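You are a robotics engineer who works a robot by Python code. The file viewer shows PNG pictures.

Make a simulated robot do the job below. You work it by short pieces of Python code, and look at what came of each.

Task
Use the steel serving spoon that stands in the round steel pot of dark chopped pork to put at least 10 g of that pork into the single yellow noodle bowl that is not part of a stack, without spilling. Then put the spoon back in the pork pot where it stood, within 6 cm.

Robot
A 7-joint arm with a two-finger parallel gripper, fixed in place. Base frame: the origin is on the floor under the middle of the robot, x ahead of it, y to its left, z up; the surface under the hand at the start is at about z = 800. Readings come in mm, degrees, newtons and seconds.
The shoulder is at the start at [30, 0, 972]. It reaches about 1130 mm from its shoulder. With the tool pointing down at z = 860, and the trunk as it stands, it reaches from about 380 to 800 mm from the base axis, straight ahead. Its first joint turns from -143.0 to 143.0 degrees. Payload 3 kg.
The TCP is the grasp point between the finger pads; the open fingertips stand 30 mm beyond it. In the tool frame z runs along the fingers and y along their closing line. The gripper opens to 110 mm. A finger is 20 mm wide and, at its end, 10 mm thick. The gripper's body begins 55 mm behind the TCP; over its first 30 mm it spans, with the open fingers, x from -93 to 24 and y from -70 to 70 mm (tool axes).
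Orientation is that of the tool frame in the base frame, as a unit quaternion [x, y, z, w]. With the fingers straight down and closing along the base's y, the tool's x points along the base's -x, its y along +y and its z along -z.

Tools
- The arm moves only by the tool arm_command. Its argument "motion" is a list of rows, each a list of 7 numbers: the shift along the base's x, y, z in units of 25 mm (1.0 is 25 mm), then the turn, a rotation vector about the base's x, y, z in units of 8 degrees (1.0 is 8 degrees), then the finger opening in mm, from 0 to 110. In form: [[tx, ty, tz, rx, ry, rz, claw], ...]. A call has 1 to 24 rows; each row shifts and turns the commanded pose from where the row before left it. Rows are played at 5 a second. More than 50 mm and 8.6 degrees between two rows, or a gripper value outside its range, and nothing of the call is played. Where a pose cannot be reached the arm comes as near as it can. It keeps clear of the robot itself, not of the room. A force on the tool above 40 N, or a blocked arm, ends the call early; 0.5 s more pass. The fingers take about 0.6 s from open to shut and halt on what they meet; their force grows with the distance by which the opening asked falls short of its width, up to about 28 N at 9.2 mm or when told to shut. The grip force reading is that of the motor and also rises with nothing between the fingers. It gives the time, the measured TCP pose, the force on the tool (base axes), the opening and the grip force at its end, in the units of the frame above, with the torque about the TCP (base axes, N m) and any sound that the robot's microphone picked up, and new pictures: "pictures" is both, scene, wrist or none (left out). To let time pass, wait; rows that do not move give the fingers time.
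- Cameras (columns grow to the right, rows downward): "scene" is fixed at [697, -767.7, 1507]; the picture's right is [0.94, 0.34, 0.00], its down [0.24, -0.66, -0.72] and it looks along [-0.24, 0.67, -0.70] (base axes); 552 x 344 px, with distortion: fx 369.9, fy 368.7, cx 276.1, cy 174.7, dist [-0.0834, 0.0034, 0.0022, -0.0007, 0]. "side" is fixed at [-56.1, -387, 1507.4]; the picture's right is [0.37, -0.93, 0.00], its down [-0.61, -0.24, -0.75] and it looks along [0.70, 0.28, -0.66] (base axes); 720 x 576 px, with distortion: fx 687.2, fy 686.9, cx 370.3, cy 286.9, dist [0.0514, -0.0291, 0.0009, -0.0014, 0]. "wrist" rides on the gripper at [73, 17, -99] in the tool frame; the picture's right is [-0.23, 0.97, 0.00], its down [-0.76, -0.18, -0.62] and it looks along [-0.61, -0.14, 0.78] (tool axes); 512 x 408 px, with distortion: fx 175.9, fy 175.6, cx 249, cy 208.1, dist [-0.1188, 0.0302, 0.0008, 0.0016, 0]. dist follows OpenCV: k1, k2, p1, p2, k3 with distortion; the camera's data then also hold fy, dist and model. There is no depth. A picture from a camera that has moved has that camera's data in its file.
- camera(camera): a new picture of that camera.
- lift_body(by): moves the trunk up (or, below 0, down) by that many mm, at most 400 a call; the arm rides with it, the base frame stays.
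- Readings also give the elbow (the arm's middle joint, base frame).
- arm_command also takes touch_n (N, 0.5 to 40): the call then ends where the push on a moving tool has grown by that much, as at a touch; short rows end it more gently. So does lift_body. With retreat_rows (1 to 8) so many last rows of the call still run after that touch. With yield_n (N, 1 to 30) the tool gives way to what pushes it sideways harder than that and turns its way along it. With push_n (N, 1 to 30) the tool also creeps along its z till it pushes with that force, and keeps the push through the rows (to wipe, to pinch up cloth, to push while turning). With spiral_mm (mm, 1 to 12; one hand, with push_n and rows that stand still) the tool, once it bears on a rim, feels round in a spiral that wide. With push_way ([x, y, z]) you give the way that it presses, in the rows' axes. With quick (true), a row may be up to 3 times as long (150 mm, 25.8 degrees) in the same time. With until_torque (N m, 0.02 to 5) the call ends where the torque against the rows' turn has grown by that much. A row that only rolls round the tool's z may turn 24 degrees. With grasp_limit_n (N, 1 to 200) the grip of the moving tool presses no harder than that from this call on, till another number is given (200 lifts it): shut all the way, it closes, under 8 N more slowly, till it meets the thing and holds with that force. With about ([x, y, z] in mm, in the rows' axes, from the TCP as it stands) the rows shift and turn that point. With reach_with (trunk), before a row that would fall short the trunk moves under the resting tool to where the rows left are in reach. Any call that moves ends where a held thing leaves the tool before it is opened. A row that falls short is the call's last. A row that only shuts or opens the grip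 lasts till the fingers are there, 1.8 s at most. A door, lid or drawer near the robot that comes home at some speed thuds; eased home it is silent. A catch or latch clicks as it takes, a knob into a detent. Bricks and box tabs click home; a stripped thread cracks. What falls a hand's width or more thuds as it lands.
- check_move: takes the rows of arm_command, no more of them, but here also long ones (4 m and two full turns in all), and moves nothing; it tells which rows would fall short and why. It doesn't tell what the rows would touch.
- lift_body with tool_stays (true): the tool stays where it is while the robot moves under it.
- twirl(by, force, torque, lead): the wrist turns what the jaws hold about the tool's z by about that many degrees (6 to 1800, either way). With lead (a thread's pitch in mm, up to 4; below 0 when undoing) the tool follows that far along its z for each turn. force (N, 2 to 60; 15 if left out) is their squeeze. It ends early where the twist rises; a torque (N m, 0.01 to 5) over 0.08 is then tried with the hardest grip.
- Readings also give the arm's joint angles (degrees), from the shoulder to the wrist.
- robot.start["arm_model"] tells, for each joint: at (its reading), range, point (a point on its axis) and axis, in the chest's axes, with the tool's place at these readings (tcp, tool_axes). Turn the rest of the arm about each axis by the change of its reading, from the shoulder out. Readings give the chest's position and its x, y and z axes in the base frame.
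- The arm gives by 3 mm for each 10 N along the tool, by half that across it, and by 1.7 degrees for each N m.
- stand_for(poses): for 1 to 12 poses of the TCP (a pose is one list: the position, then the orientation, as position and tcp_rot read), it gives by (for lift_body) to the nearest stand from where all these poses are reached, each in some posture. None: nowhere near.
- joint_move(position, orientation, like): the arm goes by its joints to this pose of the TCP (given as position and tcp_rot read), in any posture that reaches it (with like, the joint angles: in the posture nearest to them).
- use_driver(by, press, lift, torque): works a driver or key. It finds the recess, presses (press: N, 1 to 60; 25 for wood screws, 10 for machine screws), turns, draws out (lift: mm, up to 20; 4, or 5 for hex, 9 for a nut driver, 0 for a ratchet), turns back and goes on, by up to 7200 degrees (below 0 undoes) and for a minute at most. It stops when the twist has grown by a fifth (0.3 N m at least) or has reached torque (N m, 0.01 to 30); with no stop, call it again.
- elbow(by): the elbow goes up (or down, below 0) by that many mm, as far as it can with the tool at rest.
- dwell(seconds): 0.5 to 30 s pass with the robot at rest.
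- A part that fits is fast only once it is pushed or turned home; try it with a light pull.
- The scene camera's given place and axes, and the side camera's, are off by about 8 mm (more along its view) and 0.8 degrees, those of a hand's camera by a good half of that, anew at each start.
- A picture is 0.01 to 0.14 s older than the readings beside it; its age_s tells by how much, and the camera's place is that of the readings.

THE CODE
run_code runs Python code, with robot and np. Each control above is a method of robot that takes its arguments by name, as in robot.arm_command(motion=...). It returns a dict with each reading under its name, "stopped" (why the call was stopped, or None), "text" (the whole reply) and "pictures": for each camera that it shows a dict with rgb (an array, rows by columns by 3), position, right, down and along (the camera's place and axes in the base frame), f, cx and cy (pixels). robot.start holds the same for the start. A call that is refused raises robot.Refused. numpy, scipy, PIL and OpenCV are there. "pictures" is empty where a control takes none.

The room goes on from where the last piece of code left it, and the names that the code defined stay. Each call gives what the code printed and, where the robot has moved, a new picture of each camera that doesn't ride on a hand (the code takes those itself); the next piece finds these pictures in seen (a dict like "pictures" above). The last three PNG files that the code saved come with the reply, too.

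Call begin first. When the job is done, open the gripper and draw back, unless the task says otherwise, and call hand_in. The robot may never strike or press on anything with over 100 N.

Request:
begin()

```text
The code runs in /workdir/runs/start0.
clock: 0.0
position: [516.8, -190.8, 1060.7]
tcp_rot: [0.0, 1.0, 0.0, -0.001]
wrist_force: [-0.7, 0.8, -0.6]
moment: [0.01, 0.01, -0.02]
finger_gap: 110.2
grip_force: 0.1
joint angles: [9.7, 8.8, 12.2, 22.3, -24.2, 21.4, -10.0]
elbow: [321.9, -156.8, 1436.8]
trunk travel left (down, up): [-350.0, 140.0]
chest position: [0.7, 0.6, 1054.8]
chest axes: [[1.0, -0.0002, -0.0005], [0.0002, 1.0, 0.0], [0.0005, 0.0, 1.0]]
at 0 s; pictures: scene, side
```

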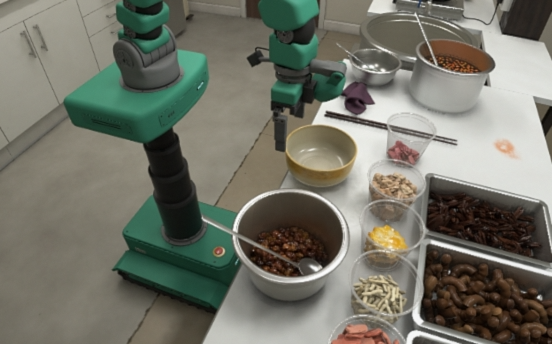

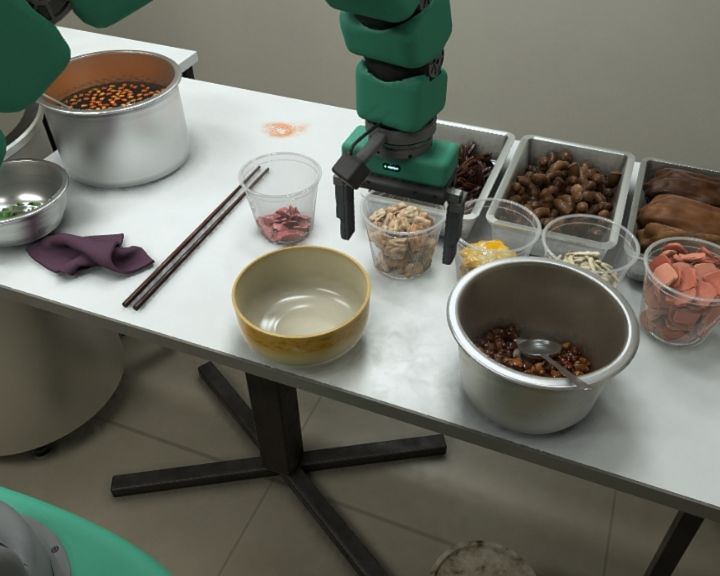

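```python
import cv2, json
from PIL import Image
print({k:v for k,v in robot.start.items() if k not in('pictures','text')})
P={}
for c in ['scene','side','wrist']:
    r=robot.camera(camera=c)
    p=r['pictures'][c]; P[c]=p
    print(c,{k:v for k,v in p.items() if k!='rgb'})
    Image.fromarray(p['rgb']).resize((p['rgb'].shape[1]*2,p['rgb'].shape[0]*2),Image.LANCZOS).save(c+'.png')
```

```text
{'stopped': None, 'clock': 0.0, 'position': [516.8, -190.8, 1060.7], 'tcp_rot': [0.0, 1.0, 0.0, -0.001], 'wrist_force': [-0.7, 0.8, -0.6], 'moment': [0.01, 0.01, -0.02], 'finger_gap': 110.2, 'grip_force': 0.1, 'joint angles': [9.7, 8.8, 12.2, 22.3, -24.2, 21.4, -10.0], 'elbow': [321.9, -156.8, 1436.8], 'trunk travel left (down, up)': [-350.0, 140.0], 'chest position': [0.7, 0.6, 1054.8], 'chest axes': [[1.0, -0.0002, -0.0005], [0.0002, 1.0, 0.0], [0.0005, 0.0, 1.0]], 'arm_model': {'at': [9.72, 8.84, 12.18, 22.32, -24.2, 21.37, -10.02], 'range': [[-141.0, 141.0], [-24.0, 37.0], [-36.0, 36.0], [-17.0, 37.0], [-164.0, 164.0], [-39.0, 39.0], [-172.0, 172.0]], 'point': [[29.5, 0.0, -83.5], [61.8, -5.5, 141.2], [121.8, -31.2, 268.6], [321.1, -156.5, 381.9], [384.9, -167.8, 350.6], [514.9, -190.8, 203.2], [514.9, -190.8, 143.2]], 'axis': [[0.0005, 0.0, -1.0], [0.5064, 2.9569, 0.0002], [1.7643, -0.3021, -0.8922], [1.3404, 3.4674, 1.4766], [0.8862, -0.1569, -0.4359], [0.5235, 2.954, 0.0007], [0.0006, 0.0001, -1.0]], 'slides': [False, False, False, False, False, False, False], 'tcp': [515.0, -190.8, 8.2], 'tool_axes': [[-1.0, 0.0005, -0.0006], [0.0005, 1.0, 0.0001], [0.0006, 0.0001, -1.0]]}}
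scene {'position': array([ 697. , -767.7, 1507. ]), 'right': array([0.9404, 0.34  , 0.    ]), 'down': array([ 0.2375, -0.6569, -0.7156]), 'along': array([-0.2433,  0.6729, -0.6985]), 'f': 369.9, 'cx': 276.1, 'cy': 174.7, 'fy': 368.7, 'dist': array([-0.0834,  0.0034,  0.0022, -0.0007,  0.    ]), 'model': 'radial', 'age_s': 0.065}
side {'position': array([ -56.1, -387. , 1507.4]), 'right': array([ 0.3718, -0.9283,  0.    ]), 'down': array([-0.6115, -0.2449, -0.7524]), 'along': array([ 0.6985,  0.2798, -0.6587]), 'f': 687.2, 'cx': 370.3, 'cy': 286.9, 'fy': 686.9, 'dist': array([ 0.0514, -0.0291,  0.0009, -0.0014,  0.    ]), 'model': 'radial', 'age_s': 0.072}
wrist {'position': array([ 442.6, -173.6, 1160.1]), 'right': array([0.2278, 0.9737, 0.0015]), 'down': array([ 0.7621, -0.1792,  0.6222]), 'along': array([ 0.6061, -0.1407, -0.7829]), 'f': 175.9, 'cx': 249.0, 'cy': 208.1, 'fy': 175.6, 'dist': array([-0.1188,  0.0302,  0.0008,  0.0016,  0.    ]), 'model': 'radial', 'age_s': 0.018}
at 0 s; pictures: scene.png, side.png, wrist.png
```

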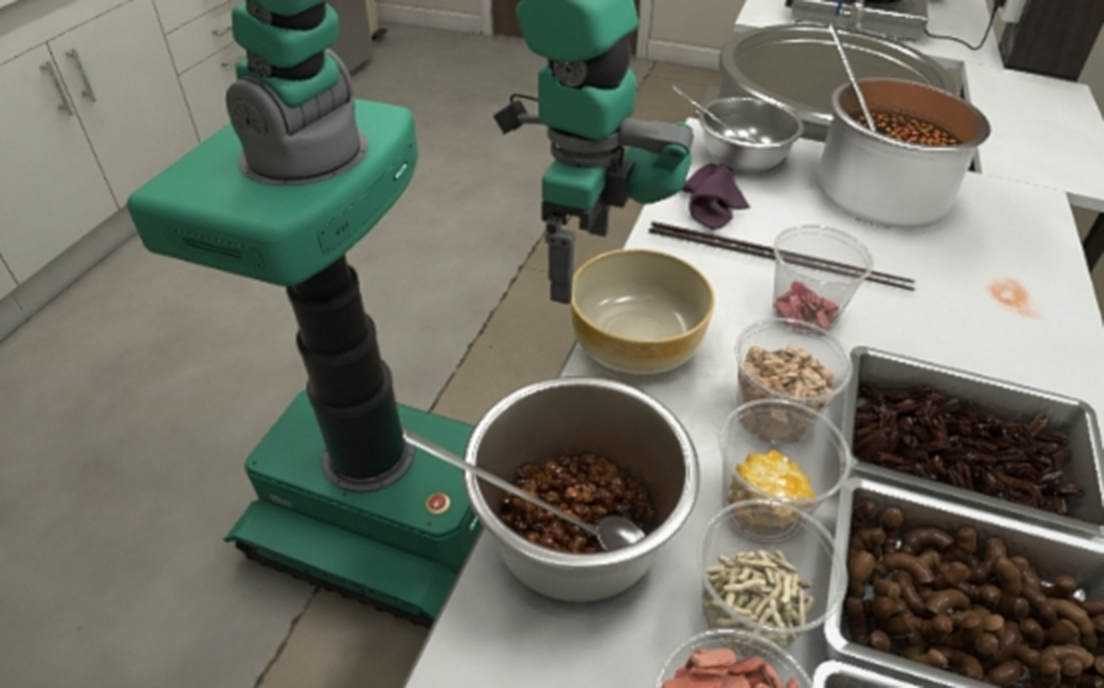

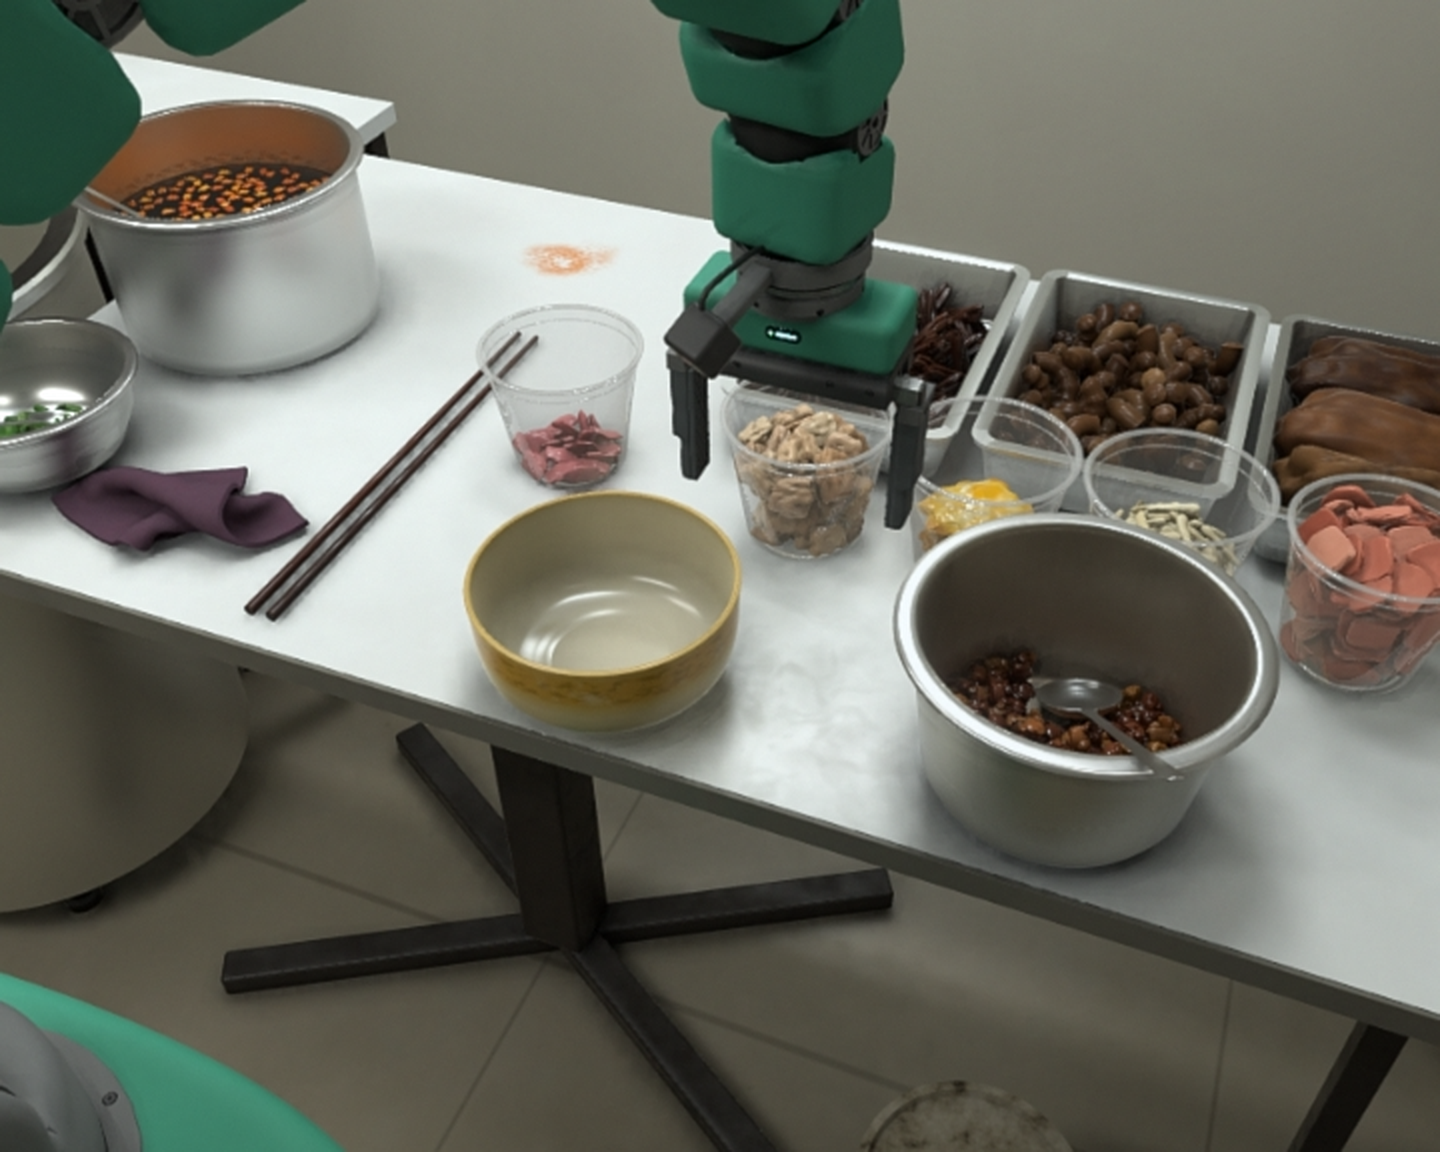

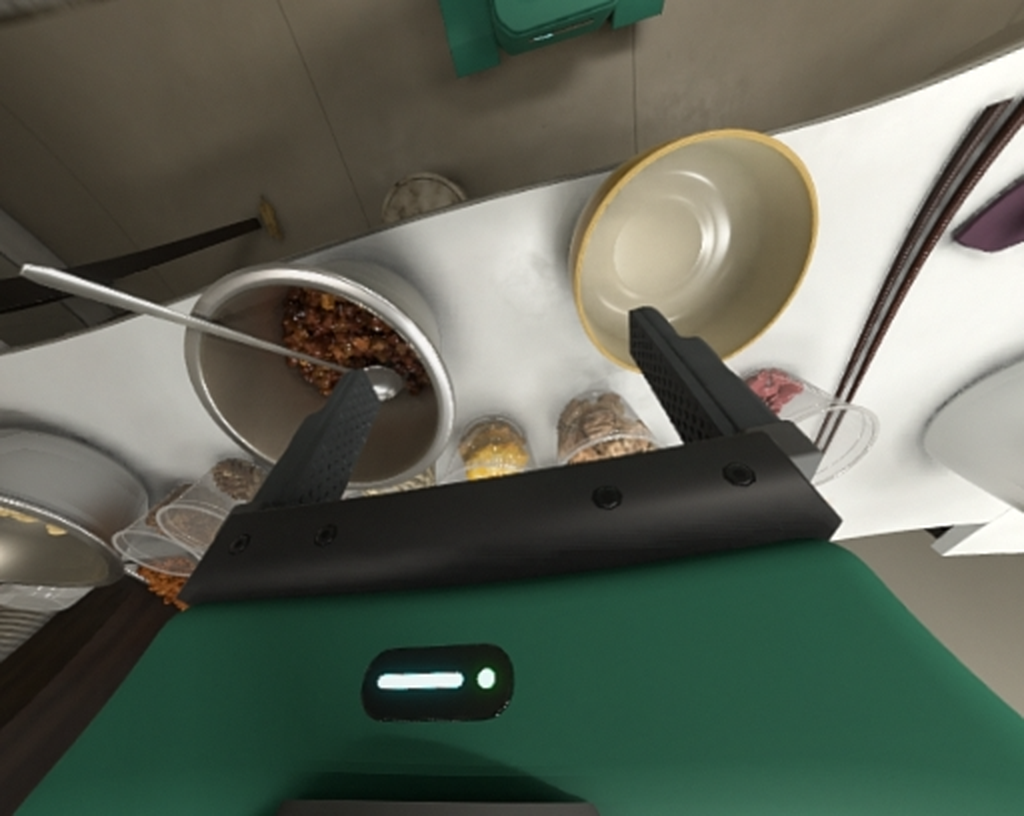

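```python
from scipy.spatial.transform import Rotation as Rot
from scipy.optimize import least_squares
def K(p): return np.array([[p['f'],0,p['cx']],[0,p.get('fy',p['f']),p['cy']],[0,0,1.]])
def Rm(p): return np.array([p['right'],p['down'],p['along']],float)
def proj(p,X):
    X=np.atleast_2d(np.array(X,float)); c=(X-np.array(p['position']))@Rm(p).T
    uv,_=cv2.projectPoints(c,np.zeros(3),np.zeros(3),K(p),np.array(p['dist'],float))
    return uv.reshape(-1,2)
def ray(p,u,v):
    n=cv2.undistortPointsIter(np.array([[[u,v]]],float),K(p),np.array(p['dist'],float),None,None,(3,100,1e-9)).ravel()
    d=np.array([n[0],n[1],1.])@Rm(p); return np.array(p['position'],float),d/np.linalg.norm(d)
def atz(p,u,v,z):
    o,d=ray(p,u,v); return o+d*(z-o[2])/d[2]
def tri(*obs):
    A=np.zeros((3,3));b=np.zeros(3);rs=[]
    for p,u,v in obs:
        o,d=ray(p,u,v);M=np.eye(3)-np.outer(d,d);A+=M;b+=M@o;rs.append((o,M))
    X=np.linalg.solve(A,b); return X,[round(float(np.linalg.norm(M@(X-o))),1) for o,M in rs]
from PIL import ImageDraw
def crop(p,box,s,name,pts=None,grid=20,gain=1):
    a=p['rgb']
    if gain!=1: a=(255*(a/255.)**(1/gain)).astype(np.uint8)
    im=Image.fromarray(a).crop(box).resize((int((box[2]-box[0])*s),int((box[3]-box[1])*s)),Image.BICUBIC)
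    d=ImageDraw.Draw(im)
    if grid:
        for x in range((box[0]//grid+1)*grid,box[2],grid):
            X=(x-box[0]+.5)*s; d.line([(X,0),(X,8)],fill='cyan'); d.text((X+2,8),str(x),fill='cyan')
        for y in range((box[1]//grid+1)*grid,box[3],grid):
            Y=(y-box[1]+.5)*s; d.line([(0,Y),(8,Y)],fill='cyan'); d.text((10,Y-4),str(y),fill='cyan')
    if pts is not None:
        for u,v in pts:
            X=(u-box[0]+.5)*s;Y=(v-box[1]+.5)*s; d.ellipse([X-1.5,Y-1.5,X+1.5,Y+1.5],fill='lime')
    im.save(name)
P0=P
crop(P['scene'],(190,170,370,310),6,'a.png')
crop(P['side'],(430,240,660,450),5,'b.png')
crop(P['wrist'],(0,110,240,260),5,'c.png')
```

```text
at 0 s; pictures: a.png, b.png, c.png
```

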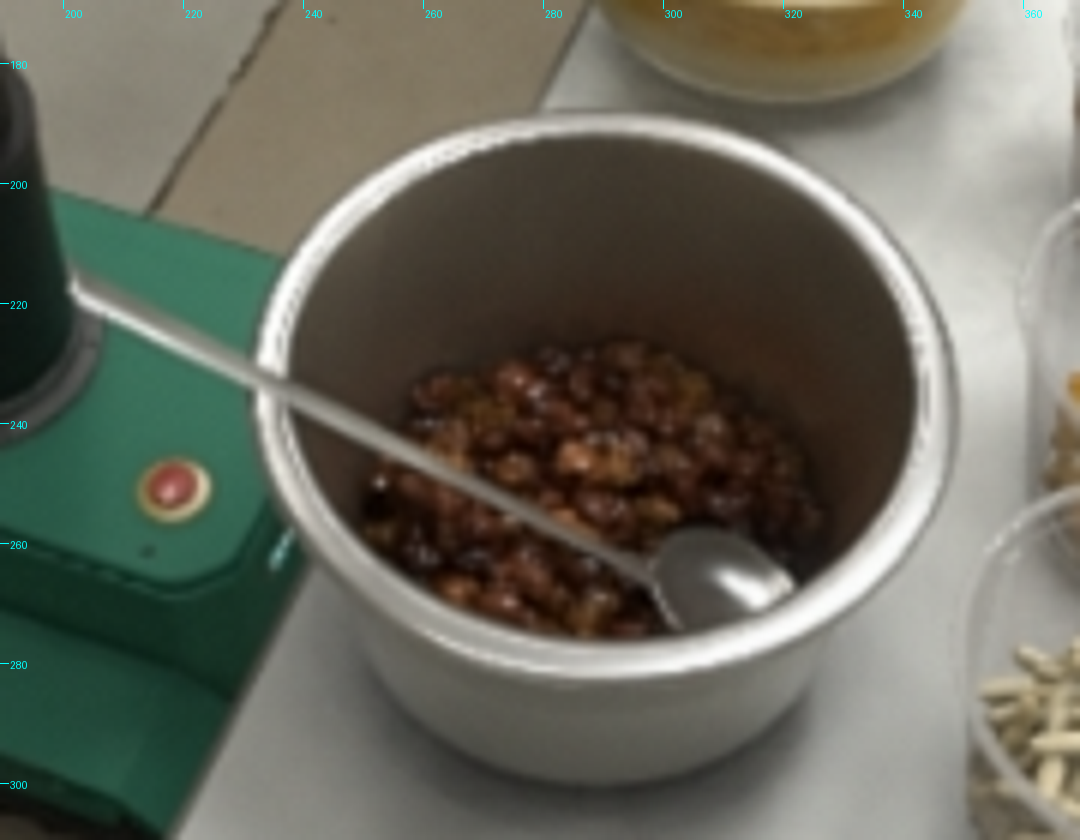

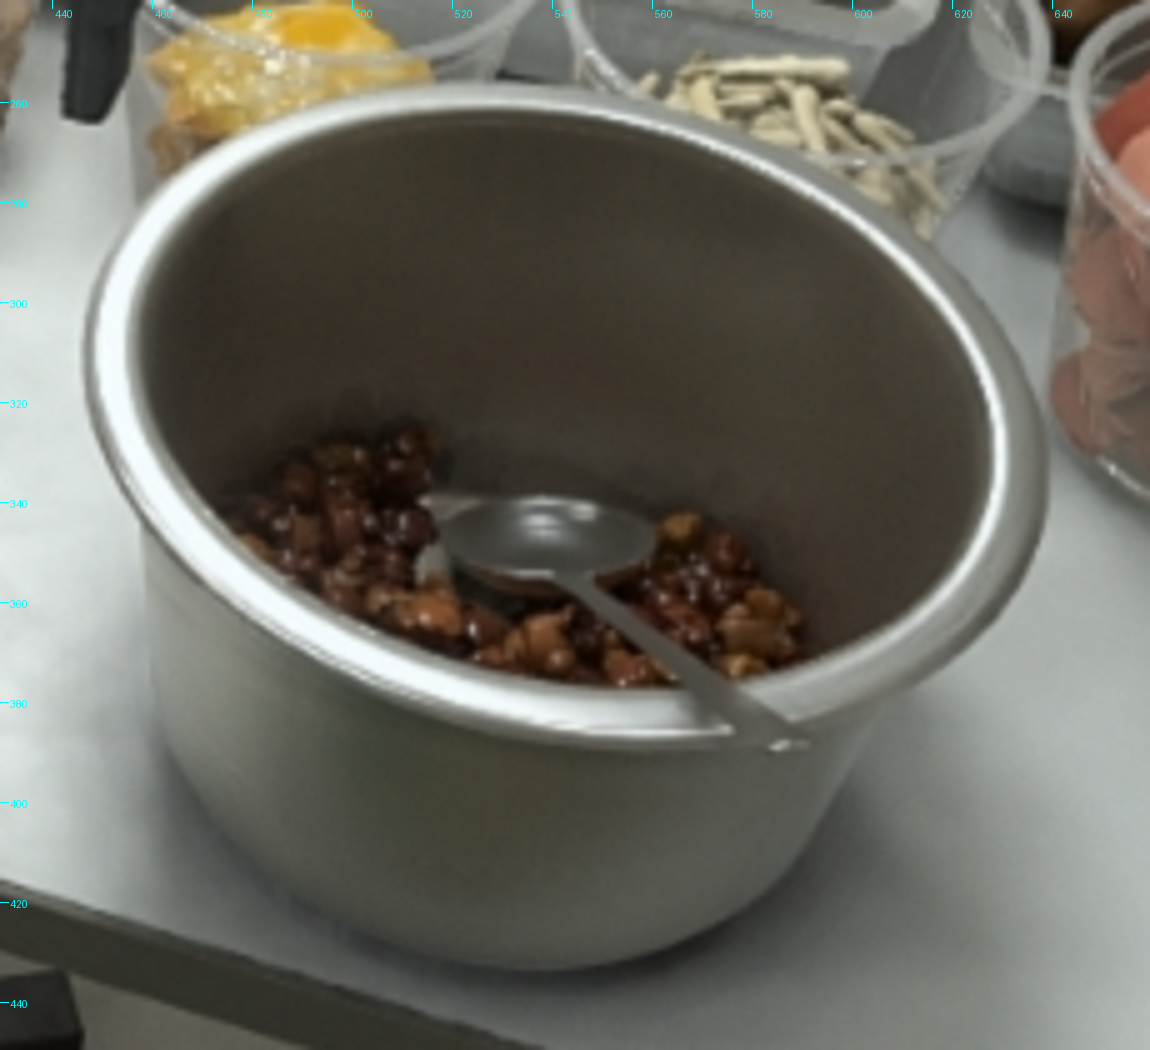

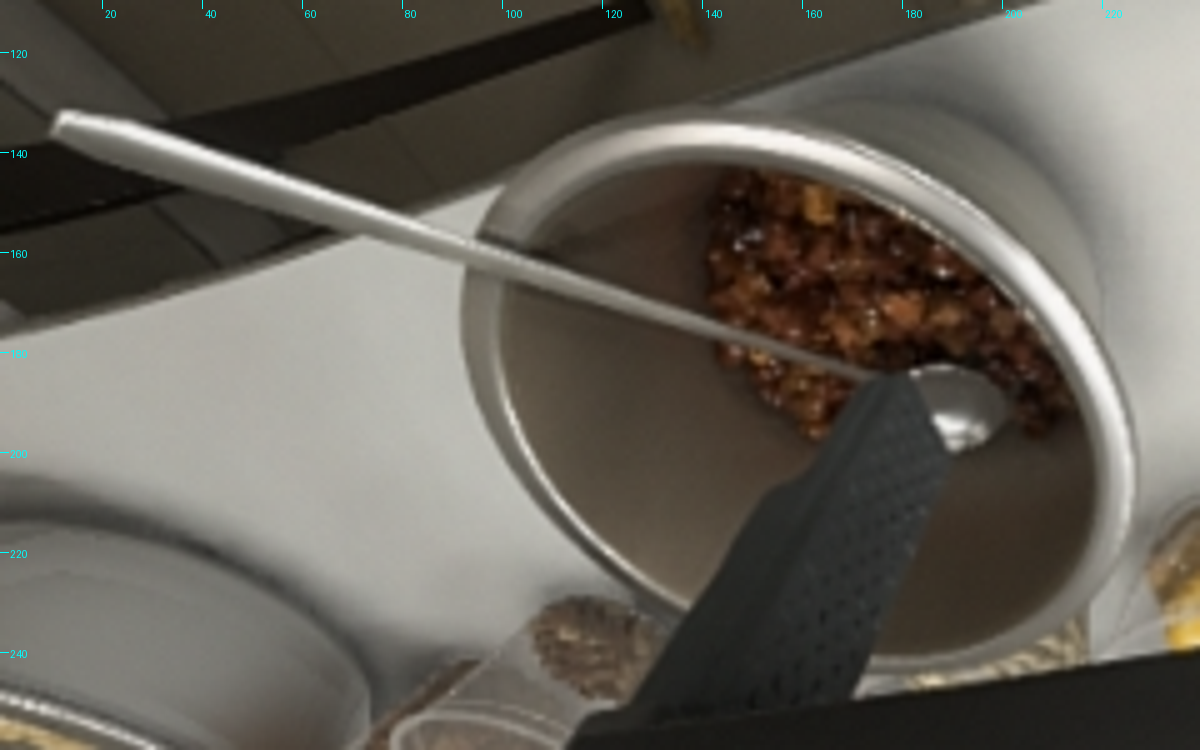

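```python
S,D,W=P0['scene'],P0['side'],P0['wrist']
def c2(box,s,X,Y): return (box[0]+X/s-.5,box[1]+Y/s-.5)
bs,bd,bw=(190,170),(430,240),(0,110)
print('end',tri((S,*c2(bs,6,72,280)),(D,*c2(bd,5,790,745)),(W,*c2(bw,5,57,123))))
print('end SD',tri((S,*c2(bs,6,72,280)),(D,*c2(bd,5,790,745))))
print('neck',tri((S,*c2(bs,6,652,575)),(D,*c2(bd,5,570,577)),(W,*c2(bw,5,895,385))))
print('bowl c',tri((S,*c2(bs,6,722,588)),(D,*c2(bd,5,548,537)),(W,*c2(bw,5,950,405))))
rimS=[c2(bs,6,*q) for q in [(255,380),(300,250),(420,150),(600,112),(780,155),(900,260),(958,410),(900,570),(760,655),(600,682),(420,640),(300,530)]]
rimD=[c2(bd,5,*q) for q in [(83,350),(130,215),(280,118),(480,85),(700,120),(900,225),(1020,360),(1048,470),(990,620),(860,710),(640,748),(400,705),(220,600),(120,480)]]
rimW=[c2(bw,5,*q) for q in [(460,310),(500,195),(600,130),(720,115),(870,145),(1000,220),(1100,340),(1138,470),(1100,590),(500,470),(600,590)]]
def fitc(obs,x0):
    def f(x):
        r=[]
        for p,pts in obs:
            for u,v in pts:
                X=atz(p,u,v,x[2]); r.append(np.hypot(*(X[:2]-x[:2]))-x[3])
        return r
    s=least_squares(f,x0); return s.x.round(1),np.round(s.fun,1)
print(fitc([(S,rimS),(D,rimD),(W,rimW)],[520,-330,930,110]))
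print(fitc([(S,rimS),(D,rimD)],[520,-330,930,110]))
bS=[(u/2,v/2) for u,v in [(571,296),(595,260),(640,248),(690,265),(714,300),(695,333),(645,343),(595,330)]]
bD=[(u/2,v/2) for u,v in [(464,592),(500,525),(610,491),(700,515),(742,580),(700,645),(590,677),(500,650)]]
bW=[(u/2,v/2) for u,v in [(575,280),(600,200),(660,148),(730,129),(790,150),(818,215),(795,295),(740,350),(600,350)]]
print(fitc([(S,bS),(D,bD),(W,bW)],[520,-100,880,90]))
print('chop',tri((S,651/2,226/2),(D,250/2,608/2)),tri((S,913/2,281/2),(D,519/2,334/2)))
print('stain',tri((S,1012/2,295/2),(D,562/2,259/2)))
```

```text
end (array([ 427.67854617, -417.61459518,  991.52345579]), [0.5, 2.6, 2.6])
end SD (array([ 428.81474171, -418.89751406,  993.55629721]), [0.4, 0.4])
neck (array([ 599.36372026, -365.66611572,  845.28133835]), [0.7, 4.1, 4.5])
bowl c (array([ 622.41740778, -355.28503419,  832.78805413]), [0.2, 6.0, 6.1])
(array([ 574.7, -353.8,  937.1,  112.9]), array([-3.2, -2.8, -1.5, -1. , -1. , -2.8,  0.6,  2.4, -0.5, -0.7, -0.3,
       -2.7, -0.5,  1.1,  1.1,  2. ,  2.2,  0.8,  0.7, -0.3, -1.2, -0.7,
        0. ,  0.8, -0.5, -1.3, -0.9,  1.8,  2.7,  3. ,  4. ,  3.9,  1.4,
       -2. , -6.4, -0.6,  2.6]))
(array([ 576.1, -353.6,  936.7,  112.6]), array([-1.4, -0.9,  0.1, -0. , -0.9, -3.5, -0.5,  1.2, -1.3, -1. ,  0.2,
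       -1.5, -0.1,  1.1,  0.6,  1.3,  1.5,  0.4,  0.7,  0.1, -0.3,  0.5,
        1.3,  2.1,  0.7, -0.5]))
(array([553.4, -43.6, 895.6,  93.2]), array([-5.9, -4.9,  5.3,  2.5,  3.2,  4.2, -0.7, -1.9, -0.8,  2.8,  3.4,
        0.3, -0.1, -1.3, -1.1, -2.2,  0.8,  5.7,  5. ,  3.9,  1.6, -1.5,
       -4.7, -9.4, -4.2]))
chop (array([508.58210041, 229.49277645, 813.00411217]), [1.2, 1.2]) (array([921.59137077, 231.17199403, 813.50736889]), [1.6, 1.6])
stain (array([1074.4407954 ,  264.1407521 ,  807.41861594]), [3.4, 3.4])
at 0 s; pictures: none, as the robot has not moved
```

```python
state={'p':np.array(robot.start['position'],float),'R':Rot.from_quat(robot.start['tcp_rot']),'g':110.}
last=robot.start
def show(r):
    print({k:r.get(k) for k in ['stopped','clock','position','tcp_rot','wrist_force','moment','finger_gap','grip_force','joint angles','elbow']})
    extra=[k for k in r if k not in robot.start and k!='pictures']
    if extra: print({k:r[k] for k in extra})
def rows_to(p0,R0,p1,R1,g,step=25,ang=6,n=None):
    dp=np.array(p1,float)-p0; rv=(R1*R0.inv()).as_rotvec(degrees=True)
    if n is None: n=max(1,int(np.ceil(max(np.linalg.norm(dp)/step,np.linalg.norm(rv)/ang))))
    return [list(dp/n/25)+list(rv/n/8)+[g] for i in range(n)]
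def sync(r):
    state['p']=np.array(r['position'],float); state['R']=Rot.from_quat(r['tcp_rot'])
def go(p=None,R=None,g=None,step=25,ang=6,quiet=False,**kw):
    global last
    p=state['p'] if p is None else np.array(p,float); R=state['R'] if R is None else R; g=state['g'] if g is None else g
    rows=rows_to(state['p'],state['R'],p,R,g,step,ang)
    for i in range(0,len(rows),24):
        r=robot.arm_command(motion=[[float(x) for x in q] for q in rows[i:i+24]],**kw); last=r
        if r['stopped']: break
    state['g']=g
    if r['stopped']: sync(r); print(r['text'])
    else: state['p']=p.copy(); state['R']=R
    if not quiet: show(r)
    return r
def cam(c): return robot.camera(camera=c)['pictures'][c]
def save(p,name,s=2): Image.fromarray(p['rgb']).resize((int(p['rgb'].shape[1]*s),int(p['rgb'].shape[0]*s)),Image.LANCZOS).save(name)
Rd=Rot.from_quat([0,1,0,0])
go([540,-370,1075],Rd)
W1=cam('wrist'); save(W1,'a.png',2.5)
```

```text
{'stopped': None, 'clock': 2.8, 'position': [539.9, -370.4, 1077.3], 'tcp_rot': [0.0, 1.0, 0.0, -0.002], 'wrist_force': [-0.4, -1.0, 0.6], 'moment': [-0.01, 0.03, 0.02], 'finger_gap': 110.2, 'grip_force': 0.0, 'joint angles': [11.2, 14.5, 17.4, 11.8, -24.6, 28.1, -34.2], 'elbow': [353.0, -241.3, 1390.5]}
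{"joints allow a turn about the tool's z of": [220.0, -130.0]}
at 3 s; pictures: scene, side, a.png
```

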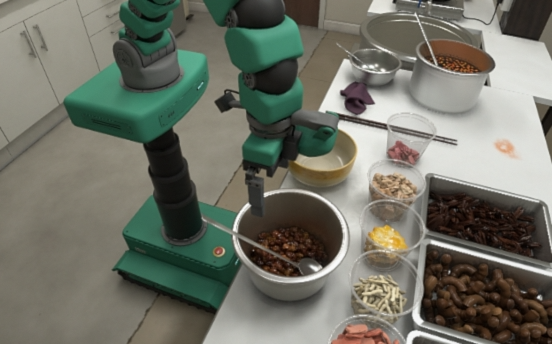

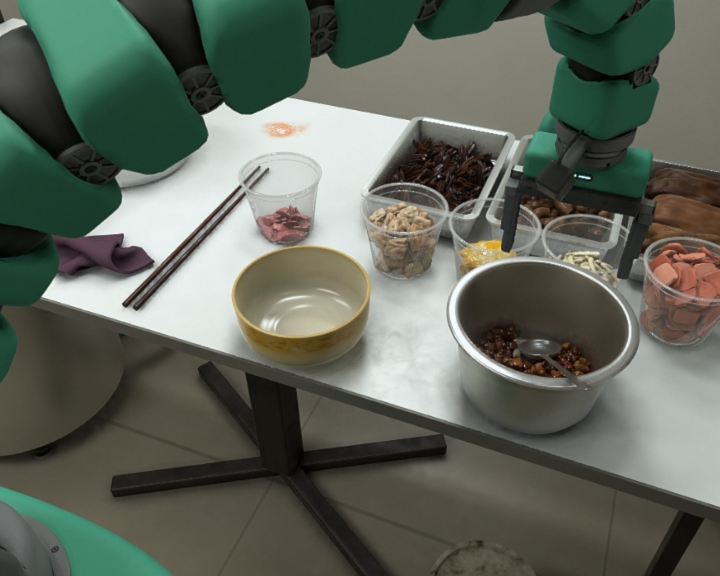

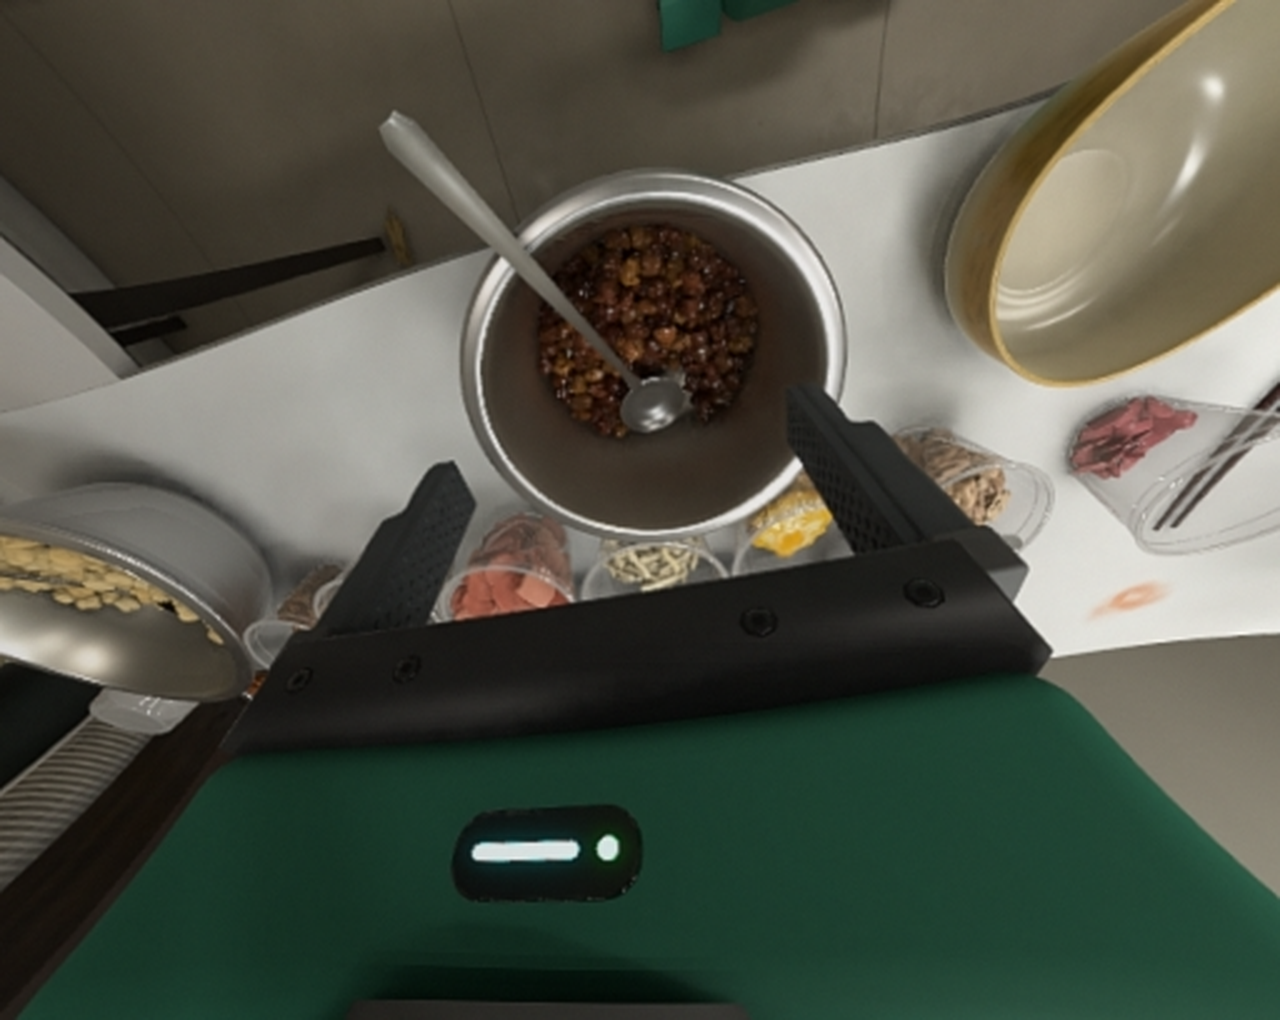

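```python
go([440,-420,1060],Rd,quiet=True); W2=cam('wrist'); save(W2,'a.png',2)
go([480,-290,1060],Rot.from_euler('z',-70,degrees=True)*Rd,quiet=True)
go([480,-290,1010],quiet=False); W3=cam('wrist'); save(W3,'b.png',2)
crop(W1,(140,30,350,220),5,'c.png',gain=1.3)
```

```text
{'stopped': None, 'clock': 8.2, 'position': [478.6, -289.2, 1013.5], 'tcp_rot': [0.573, 0.82, -0.002, 0.0], 'wrist_force': [0.2, 0.8, 0.5], 'moment': [-0.02, 0.01, -0.01], 'finger_gap': 110.2, 'grip_force': 0.1, 'joint angles': [23.8, 10.6, 10.0, 22.9, -20.6, 18.9, 46.9], 'elbow': [311.0, -214.8, 1409.7]}
{"joints allow a turn about the tool's z of": [150.0, -230.0]}
at 8 s; pictures: scene, side, a.png, b.png, c.png
```

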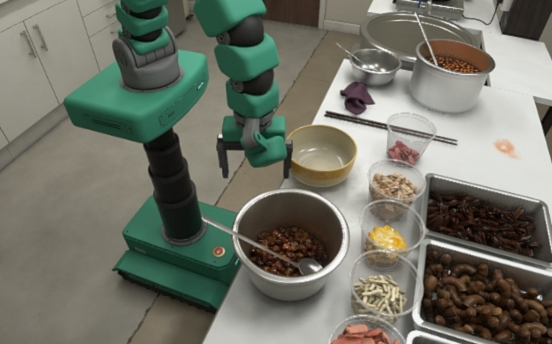

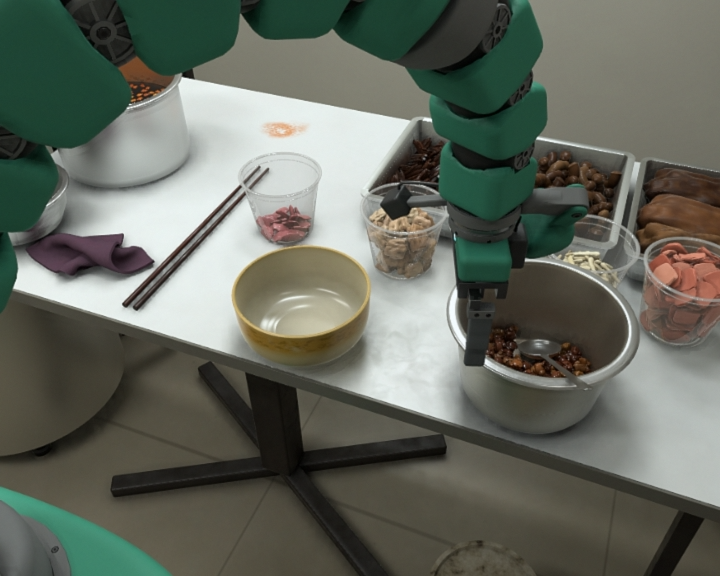

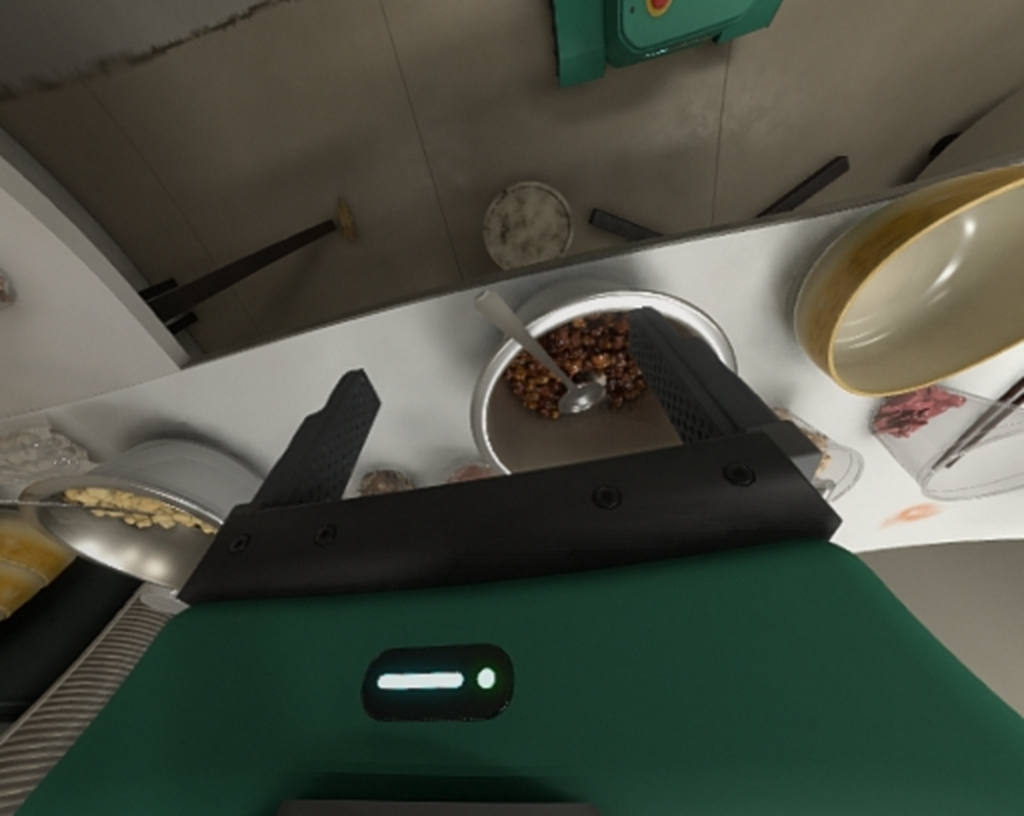

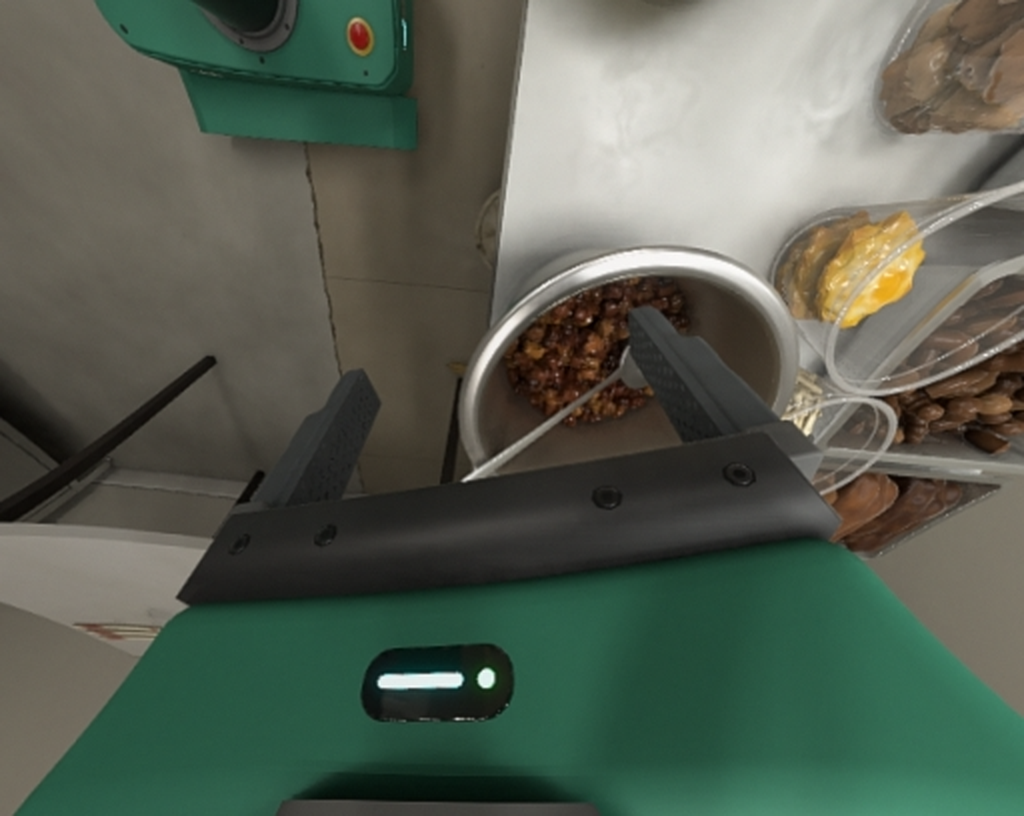

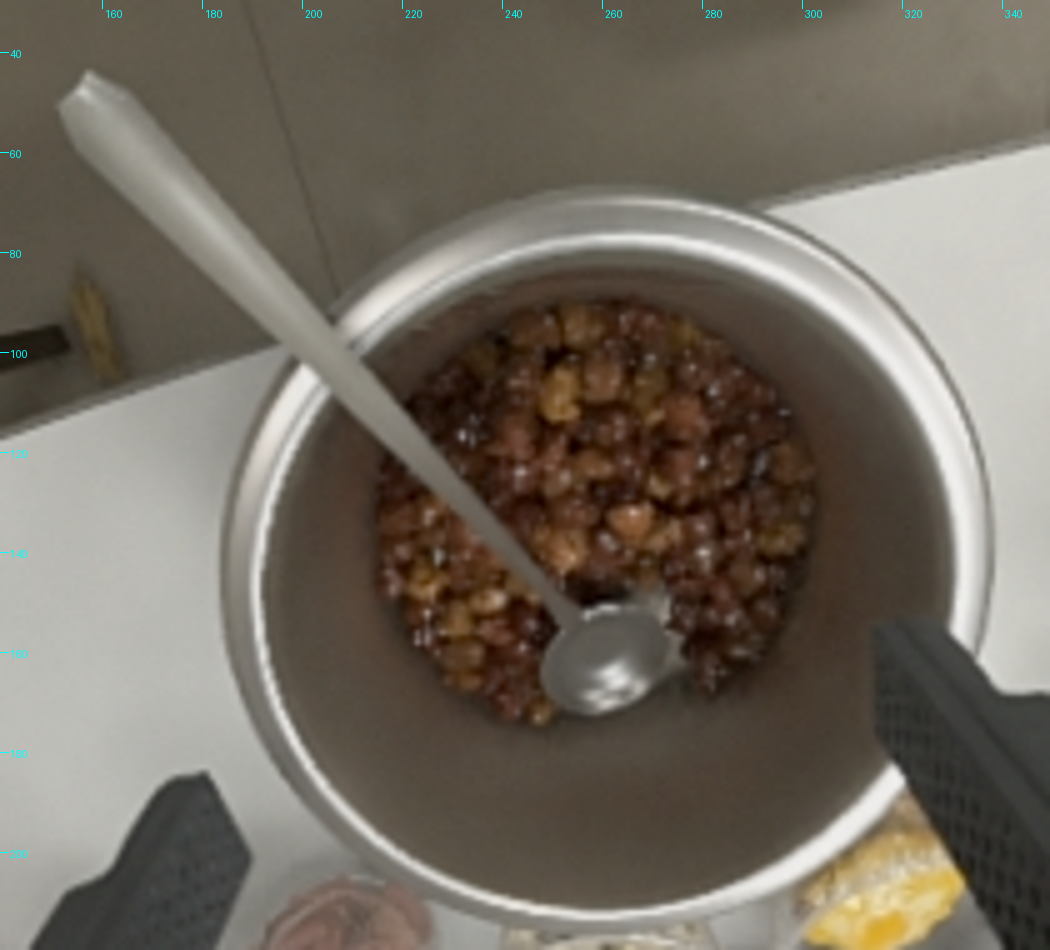

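```python
go([480,-290,1060],quiet=True)
go([490,-400,1060],quiet=True); W4=cam('wrist'); 
go([530,-460,1060],quiet=True); W5=cam('wrist'); 
go([500,-380,1060],Rot.from_euler('z',100,degrees=True)*Rd,quiet=False); W6=cam('wrist')
save(W4,'a.png',2);save(W5,'b.png',2);save(W6,'c.png',2)
```

```text
{'stopped': None, 'clock': 18.4, 'position': [501.4, -378.0, 1063.7], 'tcp_rot': [0.767, -0.642, 0.001, 0.001], 'wrist_force': [0.9, -0.3, 0.1], 'moment': [0.01, -0.01, 0.02], 'finger_gap': 110.2, 'grip_force': 0.0, 'joint angles': [23.0, 13.1, 12.6, 15.9, -20.0, 24.9, -134.2], 'elbow': [318.7, -256.9, 1405.7]}
{"joints allow a turn about the tool's z of": [310.0, -30.0]}
at 18 s; pictures: scene, side, a.png, b.png, c.png
```

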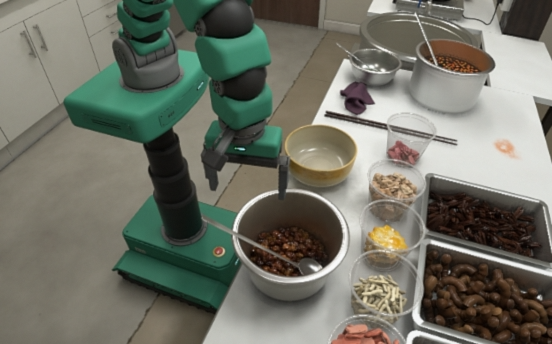

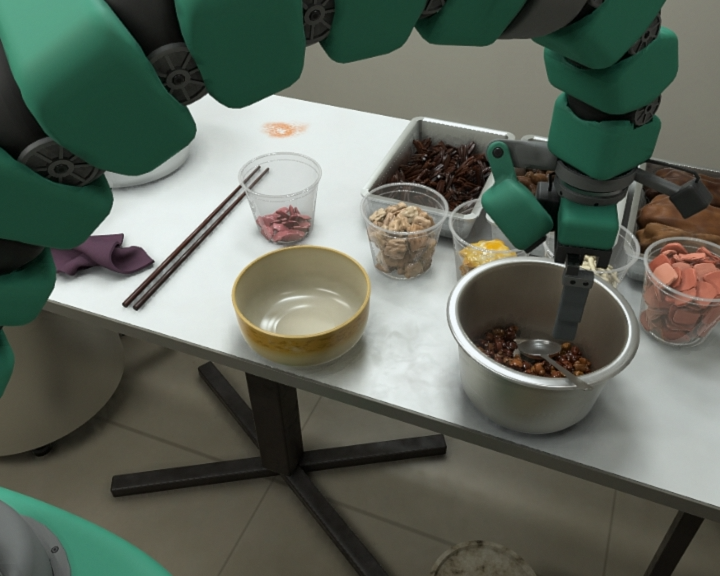

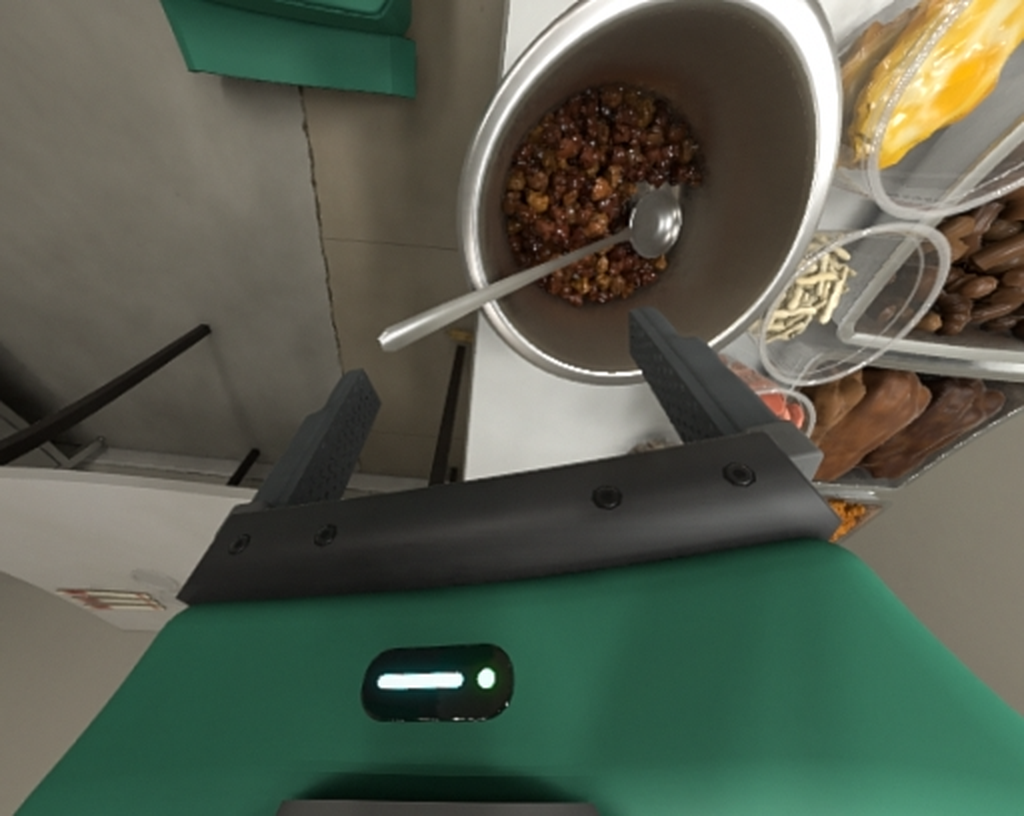

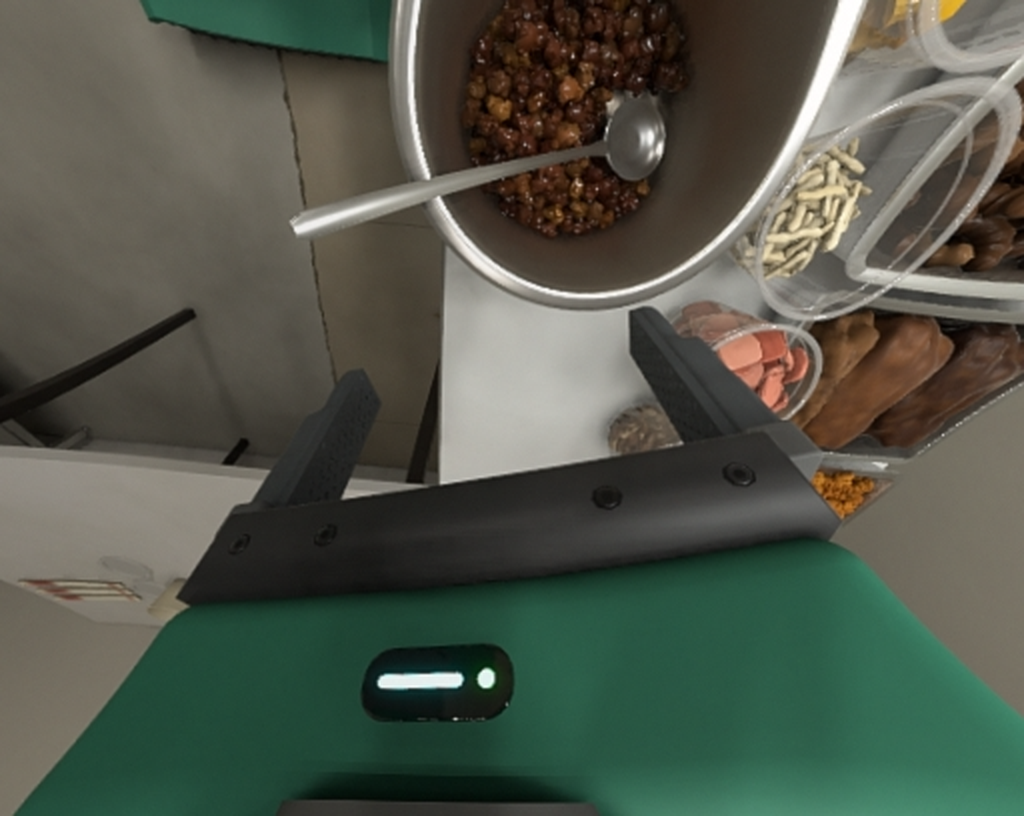

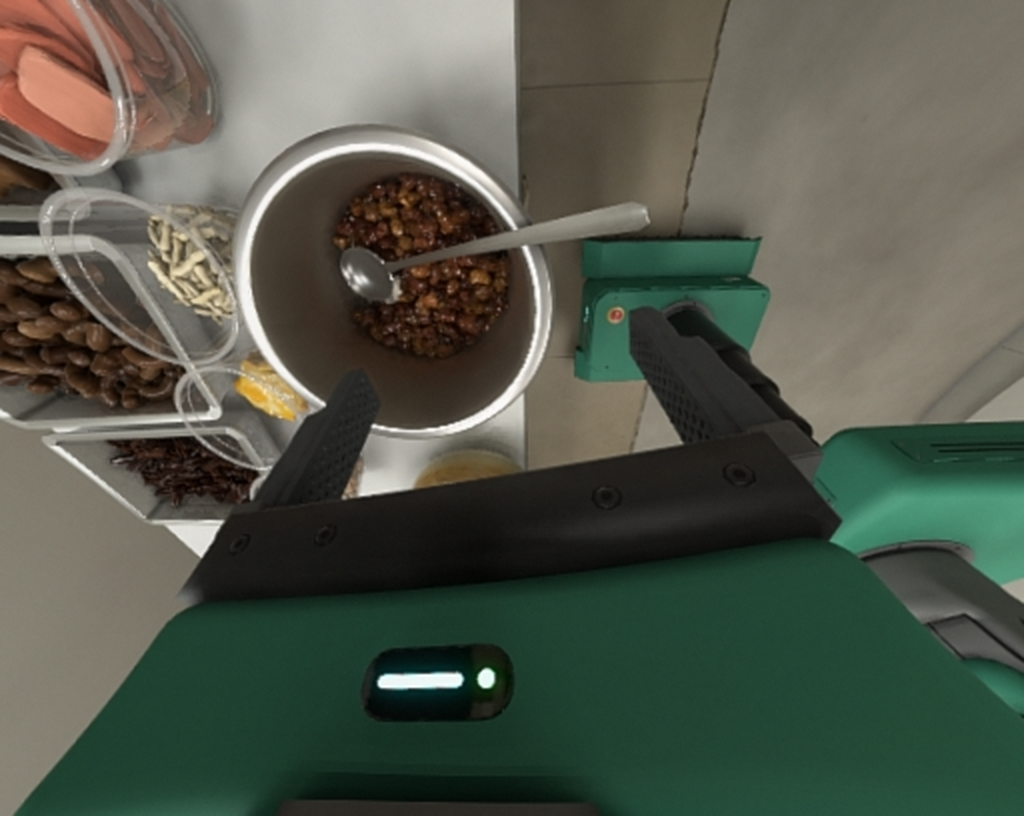

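```python
crop(W4,(180,60,360,190),6,'a.png',gain=1.2)
crop(W5,(135,20,345,130),6,'b.png',gain=1.2)
crop(W6,(155,75,335,190),6,'c.png',gain=1.2)
```

```text
at 18 s; pictures: a.png, b.png, c.png
```

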